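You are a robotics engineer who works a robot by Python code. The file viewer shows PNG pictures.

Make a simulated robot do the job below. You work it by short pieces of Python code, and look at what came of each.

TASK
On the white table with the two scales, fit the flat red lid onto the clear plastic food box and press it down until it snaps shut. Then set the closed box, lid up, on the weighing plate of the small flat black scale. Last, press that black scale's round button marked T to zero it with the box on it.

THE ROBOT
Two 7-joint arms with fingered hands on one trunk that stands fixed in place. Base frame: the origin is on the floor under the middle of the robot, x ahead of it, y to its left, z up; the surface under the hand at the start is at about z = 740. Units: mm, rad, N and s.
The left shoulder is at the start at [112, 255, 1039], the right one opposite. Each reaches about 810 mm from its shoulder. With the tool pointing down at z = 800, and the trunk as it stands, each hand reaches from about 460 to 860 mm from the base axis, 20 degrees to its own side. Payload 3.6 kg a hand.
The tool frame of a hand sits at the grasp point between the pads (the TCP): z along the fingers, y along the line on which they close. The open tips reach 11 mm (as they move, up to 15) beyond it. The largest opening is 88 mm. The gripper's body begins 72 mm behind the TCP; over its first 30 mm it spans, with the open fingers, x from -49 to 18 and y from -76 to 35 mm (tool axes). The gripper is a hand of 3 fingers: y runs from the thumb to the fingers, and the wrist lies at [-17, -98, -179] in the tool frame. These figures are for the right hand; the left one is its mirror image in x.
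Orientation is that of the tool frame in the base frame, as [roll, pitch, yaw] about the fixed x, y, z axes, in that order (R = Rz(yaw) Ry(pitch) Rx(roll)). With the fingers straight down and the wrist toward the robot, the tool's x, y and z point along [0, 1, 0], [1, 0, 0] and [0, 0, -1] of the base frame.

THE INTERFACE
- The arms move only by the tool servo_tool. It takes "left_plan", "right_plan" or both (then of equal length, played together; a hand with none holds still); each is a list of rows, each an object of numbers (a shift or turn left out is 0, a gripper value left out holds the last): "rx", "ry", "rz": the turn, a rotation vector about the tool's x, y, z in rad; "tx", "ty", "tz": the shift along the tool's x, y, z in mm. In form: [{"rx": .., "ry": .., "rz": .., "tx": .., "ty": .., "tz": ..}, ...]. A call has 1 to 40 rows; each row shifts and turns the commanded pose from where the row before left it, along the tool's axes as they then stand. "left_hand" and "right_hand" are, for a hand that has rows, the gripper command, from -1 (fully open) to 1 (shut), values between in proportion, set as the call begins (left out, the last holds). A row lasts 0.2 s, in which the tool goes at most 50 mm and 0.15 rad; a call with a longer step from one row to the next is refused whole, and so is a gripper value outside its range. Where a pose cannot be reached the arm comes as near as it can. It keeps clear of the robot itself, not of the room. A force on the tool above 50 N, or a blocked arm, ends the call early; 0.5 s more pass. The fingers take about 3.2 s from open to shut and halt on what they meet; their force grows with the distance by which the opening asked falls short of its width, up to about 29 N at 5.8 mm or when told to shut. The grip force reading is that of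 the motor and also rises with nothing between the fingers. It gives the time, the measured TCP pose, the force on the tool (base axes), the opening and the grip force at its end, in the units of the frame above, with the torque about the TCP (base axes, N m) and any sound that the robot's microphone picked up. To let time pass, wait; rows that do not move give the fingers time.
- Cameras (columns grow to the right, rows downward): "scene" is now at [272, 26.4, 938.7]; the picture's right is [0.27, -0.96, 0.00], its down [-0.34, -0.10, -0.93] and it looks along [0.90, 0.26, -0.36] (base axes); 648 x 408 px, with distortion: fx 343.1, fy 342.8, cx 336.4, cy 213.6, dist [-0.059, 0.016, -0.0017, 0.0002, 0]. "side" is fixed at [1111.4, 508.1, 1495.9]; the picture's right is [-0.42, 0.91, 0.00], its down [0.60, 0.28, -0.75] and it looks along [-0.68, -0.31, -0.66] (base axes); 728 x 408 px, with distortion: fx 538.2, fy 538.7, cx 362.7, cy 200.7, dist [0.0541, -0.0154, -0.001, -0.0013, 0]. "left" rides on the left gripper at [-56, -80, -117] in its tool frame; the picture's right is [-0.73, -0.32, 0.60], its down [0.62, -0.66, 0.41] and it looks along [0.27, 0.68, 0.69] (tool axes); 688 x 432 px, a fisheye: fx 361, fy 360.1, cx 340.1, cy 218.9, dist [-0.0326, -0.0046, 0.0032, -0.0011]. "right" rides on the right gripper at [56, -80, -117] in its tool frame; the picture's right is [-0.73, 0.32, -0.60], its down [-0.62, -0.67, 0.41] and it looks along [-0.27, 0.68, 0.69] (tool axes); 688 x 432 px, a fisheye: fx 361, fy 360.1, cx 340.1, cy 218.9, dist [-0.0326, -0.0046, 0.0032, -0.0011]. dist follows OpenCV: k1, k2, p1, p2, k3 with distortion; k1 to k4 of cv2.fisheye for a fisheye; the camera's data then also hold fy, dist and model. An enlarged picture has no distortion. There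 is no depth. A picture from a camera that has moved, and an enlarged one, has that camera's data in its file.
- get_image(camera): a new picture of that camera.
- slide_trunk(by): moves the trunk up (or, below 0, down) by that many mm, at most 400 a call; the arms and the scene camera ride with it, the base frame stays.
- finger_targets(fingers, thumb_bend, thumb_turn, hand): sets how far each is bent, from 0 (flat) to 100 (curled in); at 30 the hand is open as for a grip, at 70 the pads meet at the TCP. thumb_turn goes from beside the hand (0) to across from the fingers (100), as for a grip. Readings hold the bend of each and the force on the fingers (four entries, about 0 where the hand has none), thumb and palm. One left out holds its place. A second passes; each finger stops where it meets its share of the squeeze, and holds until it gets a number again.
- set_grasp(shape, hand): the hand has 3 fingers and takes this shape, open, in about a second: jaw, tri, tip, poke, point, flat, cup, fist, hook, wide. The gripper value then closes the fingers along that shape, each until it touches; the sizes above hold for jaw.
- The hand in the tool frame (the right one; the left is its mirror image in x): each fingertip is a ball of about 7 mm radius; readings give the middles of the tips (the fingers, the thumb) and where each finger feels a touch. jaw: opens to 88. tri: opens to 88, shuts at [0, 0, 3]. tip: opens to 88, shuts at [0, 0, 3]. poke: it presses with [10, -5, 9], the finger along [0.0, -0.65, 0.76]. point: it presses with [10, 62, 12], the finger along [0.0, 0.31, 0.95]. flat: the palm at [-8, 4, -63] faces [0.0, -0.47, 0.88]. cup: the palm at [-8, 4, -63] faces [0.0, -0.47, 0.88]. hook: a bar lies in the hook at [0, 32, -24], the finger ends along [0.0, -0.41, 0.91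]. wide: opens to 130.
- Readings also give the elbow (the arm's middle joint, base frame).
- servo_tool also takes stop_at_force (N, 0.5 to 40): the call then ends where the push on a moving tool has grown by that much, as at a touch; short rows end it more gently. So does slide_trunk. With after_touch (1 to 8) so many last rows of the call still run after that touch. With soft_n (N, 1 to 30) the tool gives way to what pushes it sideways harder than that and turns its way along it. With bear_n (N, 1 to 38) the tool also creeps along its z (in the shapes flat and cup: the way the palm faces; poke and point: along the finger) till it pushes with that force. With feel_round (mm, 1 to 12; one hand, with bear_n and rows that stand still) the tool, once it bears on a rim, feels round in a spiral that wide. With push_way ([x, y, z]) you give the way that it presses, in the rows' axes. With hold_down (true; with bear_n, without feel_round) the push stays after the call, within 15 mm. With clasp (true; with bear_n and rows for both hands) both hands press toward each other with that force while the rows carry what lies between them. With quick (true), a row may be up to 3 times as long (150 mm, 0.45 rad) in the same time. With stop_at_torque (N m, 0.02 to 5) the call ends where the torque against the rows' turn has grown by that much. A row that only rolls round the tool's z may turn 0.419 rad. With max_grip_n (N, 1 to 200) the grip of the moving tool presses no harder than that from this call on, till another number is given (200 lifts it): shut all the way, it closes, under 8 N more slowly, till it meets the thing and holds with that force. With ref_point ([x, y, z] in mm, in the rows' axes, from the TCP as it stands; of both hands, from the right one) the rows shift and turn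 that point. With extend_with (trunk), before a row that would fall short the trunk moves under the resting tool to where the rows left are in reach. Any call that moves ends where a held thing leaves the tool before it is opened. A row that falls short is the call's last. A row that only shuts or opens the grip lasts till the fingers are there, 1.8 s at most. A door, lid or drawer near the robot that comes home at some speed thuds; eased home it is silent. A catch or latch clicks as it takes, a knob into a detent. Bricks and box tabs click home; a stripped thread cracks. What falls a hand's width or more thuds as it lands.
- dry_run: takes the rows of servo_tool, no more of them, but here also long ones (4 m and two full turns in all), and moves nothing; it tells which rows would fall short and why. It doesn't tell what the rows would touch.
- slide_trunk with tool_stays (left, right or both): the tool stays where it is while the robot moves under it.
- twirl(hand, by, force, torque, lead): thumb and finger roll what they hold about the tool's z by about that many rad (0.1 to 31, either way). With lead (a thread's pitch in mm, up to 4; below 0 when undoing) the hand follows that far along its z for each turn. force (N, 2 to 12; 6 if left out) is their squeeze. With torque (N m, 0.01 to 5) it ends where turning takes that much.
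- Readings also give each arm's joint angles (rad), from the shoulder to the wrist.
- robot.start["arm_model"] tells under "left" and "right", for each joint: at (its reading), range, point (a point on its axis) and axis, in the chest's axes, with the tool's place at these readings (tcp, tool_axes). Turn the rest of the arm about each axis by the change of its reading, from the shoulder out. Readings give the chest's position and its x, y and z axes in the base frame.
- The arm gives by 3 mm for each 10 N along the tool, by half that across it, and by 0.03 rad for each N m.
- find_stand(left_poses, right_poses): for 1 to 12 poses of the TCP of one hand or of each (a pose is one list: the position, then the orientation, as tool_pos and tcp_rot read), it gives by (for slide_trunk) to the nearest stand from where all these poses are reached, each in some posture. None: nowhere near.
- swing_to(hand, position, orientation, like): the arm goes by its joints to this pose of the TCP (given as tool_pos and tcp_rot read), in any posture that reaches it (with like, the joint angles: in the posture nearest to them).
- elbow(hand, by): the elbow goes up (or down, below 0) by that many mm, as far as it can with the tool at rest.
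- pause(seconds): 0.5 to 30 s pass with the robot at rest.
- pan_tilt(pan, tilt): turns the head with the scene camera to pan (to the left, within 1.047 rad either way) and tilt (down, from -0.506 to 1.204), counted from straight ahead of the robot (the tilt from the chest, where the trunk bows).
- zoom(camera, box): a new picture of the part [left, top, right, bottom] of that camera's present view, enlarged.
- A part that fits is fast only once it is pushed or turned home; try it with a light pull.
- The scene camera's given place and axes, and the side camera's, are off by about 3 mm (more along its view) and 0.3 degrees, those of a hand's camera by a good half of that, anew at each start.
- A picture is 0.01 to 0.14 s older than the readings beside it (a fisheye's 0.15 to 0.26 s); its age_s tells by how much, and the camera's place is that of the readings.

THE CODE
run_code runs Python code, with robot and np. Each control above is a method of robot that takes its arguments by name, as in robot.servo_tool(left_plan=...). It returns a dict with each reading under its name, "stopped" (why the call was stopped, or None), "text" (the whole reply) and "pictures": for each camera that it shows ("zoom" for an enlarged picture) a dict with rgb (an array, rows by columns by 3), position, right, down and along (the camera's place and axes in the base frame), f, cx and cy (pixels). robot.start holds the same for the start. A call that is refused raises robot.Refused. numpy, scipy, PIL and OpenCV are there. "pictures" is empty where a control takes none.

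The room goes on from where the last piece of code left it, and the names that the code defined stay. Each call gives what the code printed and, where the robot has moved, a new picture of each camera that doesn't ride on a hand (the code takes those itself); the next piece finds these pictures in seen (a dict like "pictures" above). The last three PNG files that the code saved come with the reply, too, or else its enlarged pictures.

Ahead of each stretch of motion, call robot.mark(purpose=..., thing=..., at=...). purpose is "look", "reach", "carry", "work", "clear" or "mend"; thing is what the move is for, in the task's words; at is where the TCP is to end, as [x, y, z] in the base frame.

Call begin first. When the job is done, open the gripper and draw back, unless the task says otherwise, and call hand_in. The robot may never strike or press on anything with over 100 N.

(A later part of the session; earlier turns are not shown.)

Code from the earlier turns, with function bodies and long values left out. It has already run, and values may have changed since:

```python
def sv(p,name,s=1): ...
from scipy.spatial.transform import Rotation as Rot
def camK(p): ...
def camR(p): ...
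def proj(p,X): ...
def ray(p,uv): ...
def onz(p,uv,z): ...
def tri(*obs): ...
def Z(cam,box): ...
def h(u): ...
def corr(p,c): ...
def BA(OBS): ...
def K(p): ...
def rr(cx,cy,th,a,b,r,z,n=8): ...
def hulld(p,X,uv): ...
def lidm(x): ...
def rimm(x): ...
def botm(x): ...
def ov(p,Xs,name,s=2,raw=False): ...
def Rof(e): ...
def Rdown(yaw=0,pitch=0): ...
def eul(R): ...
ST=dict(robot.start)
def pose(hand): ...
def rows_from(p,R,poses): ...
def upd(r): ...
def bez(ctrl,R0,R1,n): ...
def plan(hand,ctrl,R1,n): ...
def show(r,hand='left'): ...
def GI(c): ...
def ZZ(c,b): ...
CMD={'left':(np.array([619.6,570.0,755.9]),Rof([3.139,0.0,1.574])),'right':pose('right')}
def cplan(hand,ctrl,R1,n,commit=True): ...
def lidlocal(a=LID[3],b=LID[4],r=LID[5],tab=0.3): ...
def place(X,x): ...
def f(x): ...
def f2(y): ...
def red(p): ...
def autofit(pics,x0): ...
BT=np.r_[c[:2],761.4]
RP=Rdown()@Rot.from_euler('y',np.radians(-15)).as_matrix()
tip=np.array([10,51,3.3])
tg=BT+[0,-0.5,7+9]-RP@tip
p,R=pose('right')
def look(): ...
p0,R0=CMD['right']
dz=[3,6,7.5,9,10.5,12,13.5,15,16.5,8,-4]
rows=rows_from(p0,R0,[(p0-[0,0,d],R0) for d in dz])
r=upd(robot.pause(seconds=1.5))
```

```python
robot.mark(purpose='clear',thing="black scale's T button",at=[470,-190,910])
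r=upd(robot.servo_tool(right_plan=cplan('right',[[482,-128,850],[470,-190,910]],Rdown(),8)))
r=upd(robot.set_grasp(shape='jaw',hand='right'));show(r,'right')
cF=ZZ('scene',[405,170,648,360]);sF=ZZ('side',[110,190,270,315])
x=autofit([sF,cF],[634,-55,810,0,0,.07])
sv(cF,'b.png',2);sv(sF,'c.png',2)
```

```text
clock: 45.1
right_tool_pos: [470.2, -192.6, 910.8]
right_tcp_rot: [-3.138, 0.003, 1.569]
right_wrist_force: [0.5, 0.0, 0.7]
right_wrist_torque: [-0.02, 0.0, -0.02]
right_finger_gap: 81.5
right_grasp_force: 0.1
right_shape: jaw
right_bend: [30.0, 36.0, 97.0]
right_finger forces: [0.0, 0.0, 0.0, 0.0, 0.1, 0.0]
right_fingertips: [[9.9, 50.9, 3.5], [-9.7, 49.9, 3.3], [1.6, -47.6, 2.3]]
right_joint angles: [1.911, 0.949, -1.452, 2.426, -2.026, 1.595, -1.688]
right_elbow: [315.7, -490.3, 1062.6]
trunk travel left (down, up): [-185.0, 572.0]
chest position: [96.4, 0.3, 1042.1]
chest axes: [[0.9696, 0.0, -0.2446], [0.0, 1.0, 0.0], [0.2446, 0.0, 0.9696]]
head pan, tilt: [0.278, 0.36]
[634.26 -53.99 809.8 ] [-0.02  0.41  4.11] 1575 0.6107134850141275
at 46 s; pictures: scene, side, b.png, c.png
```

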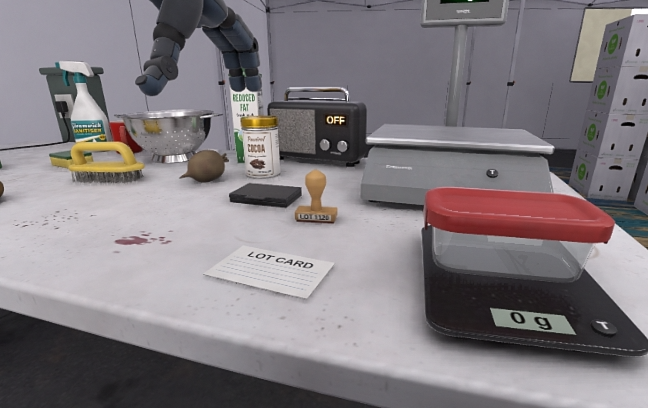

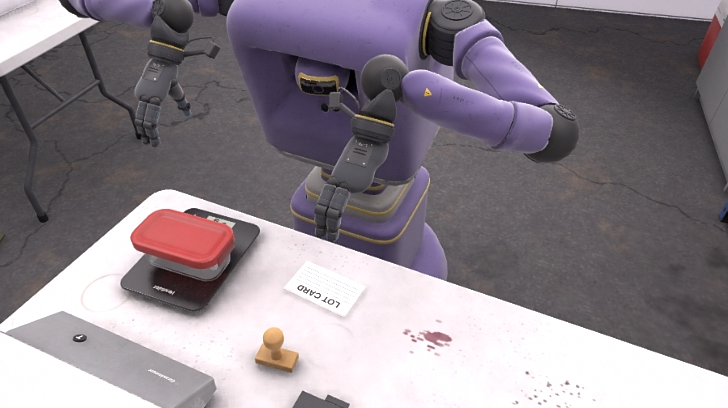

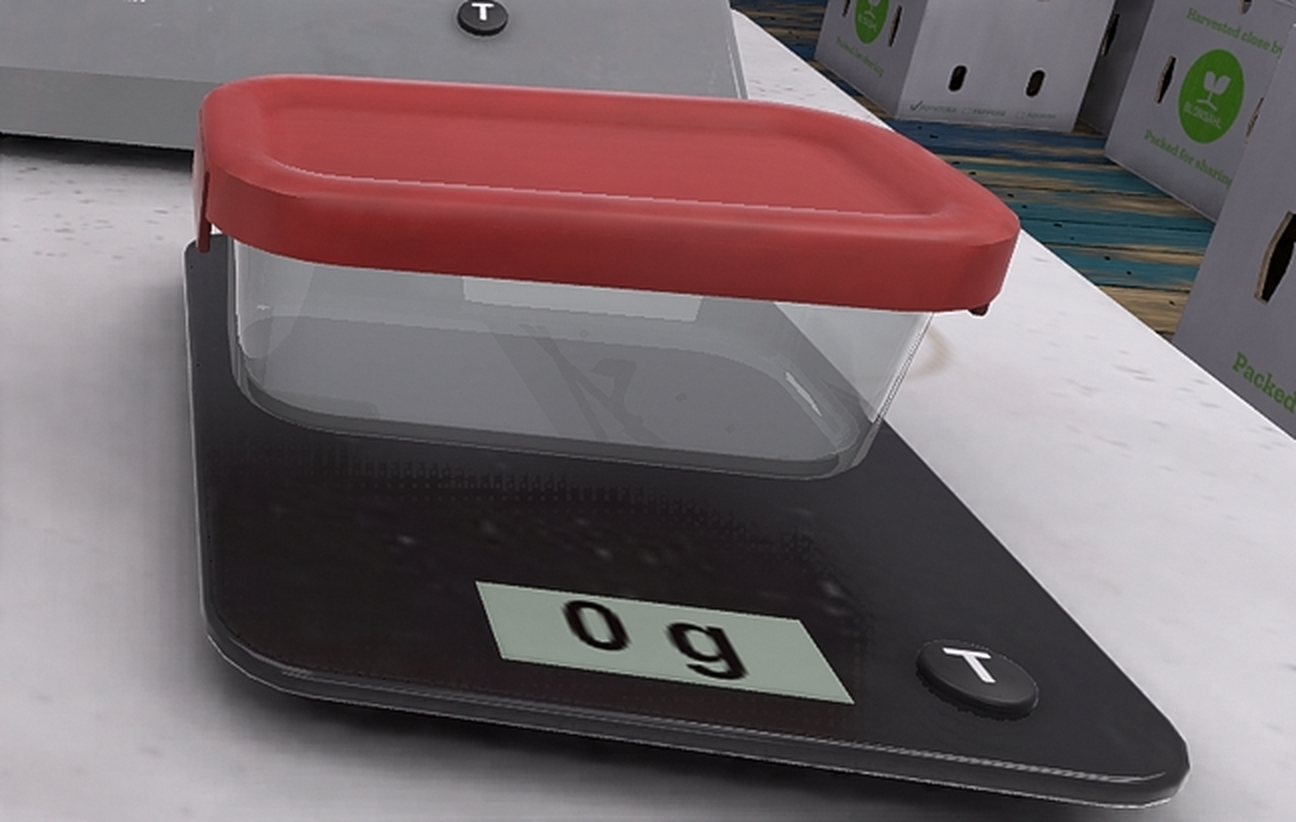

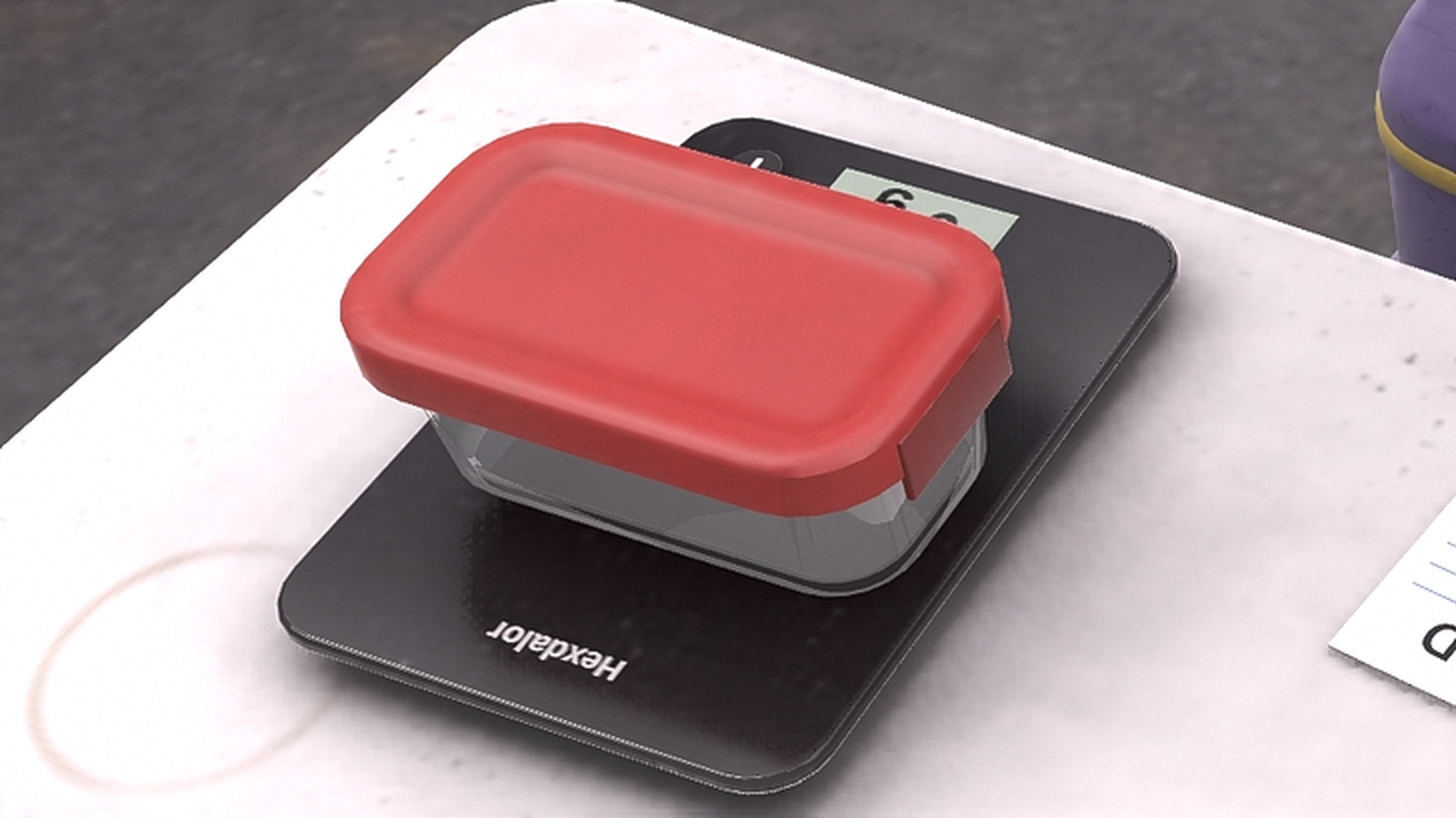

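Request:
hand_in()

```text
Handed in.
```

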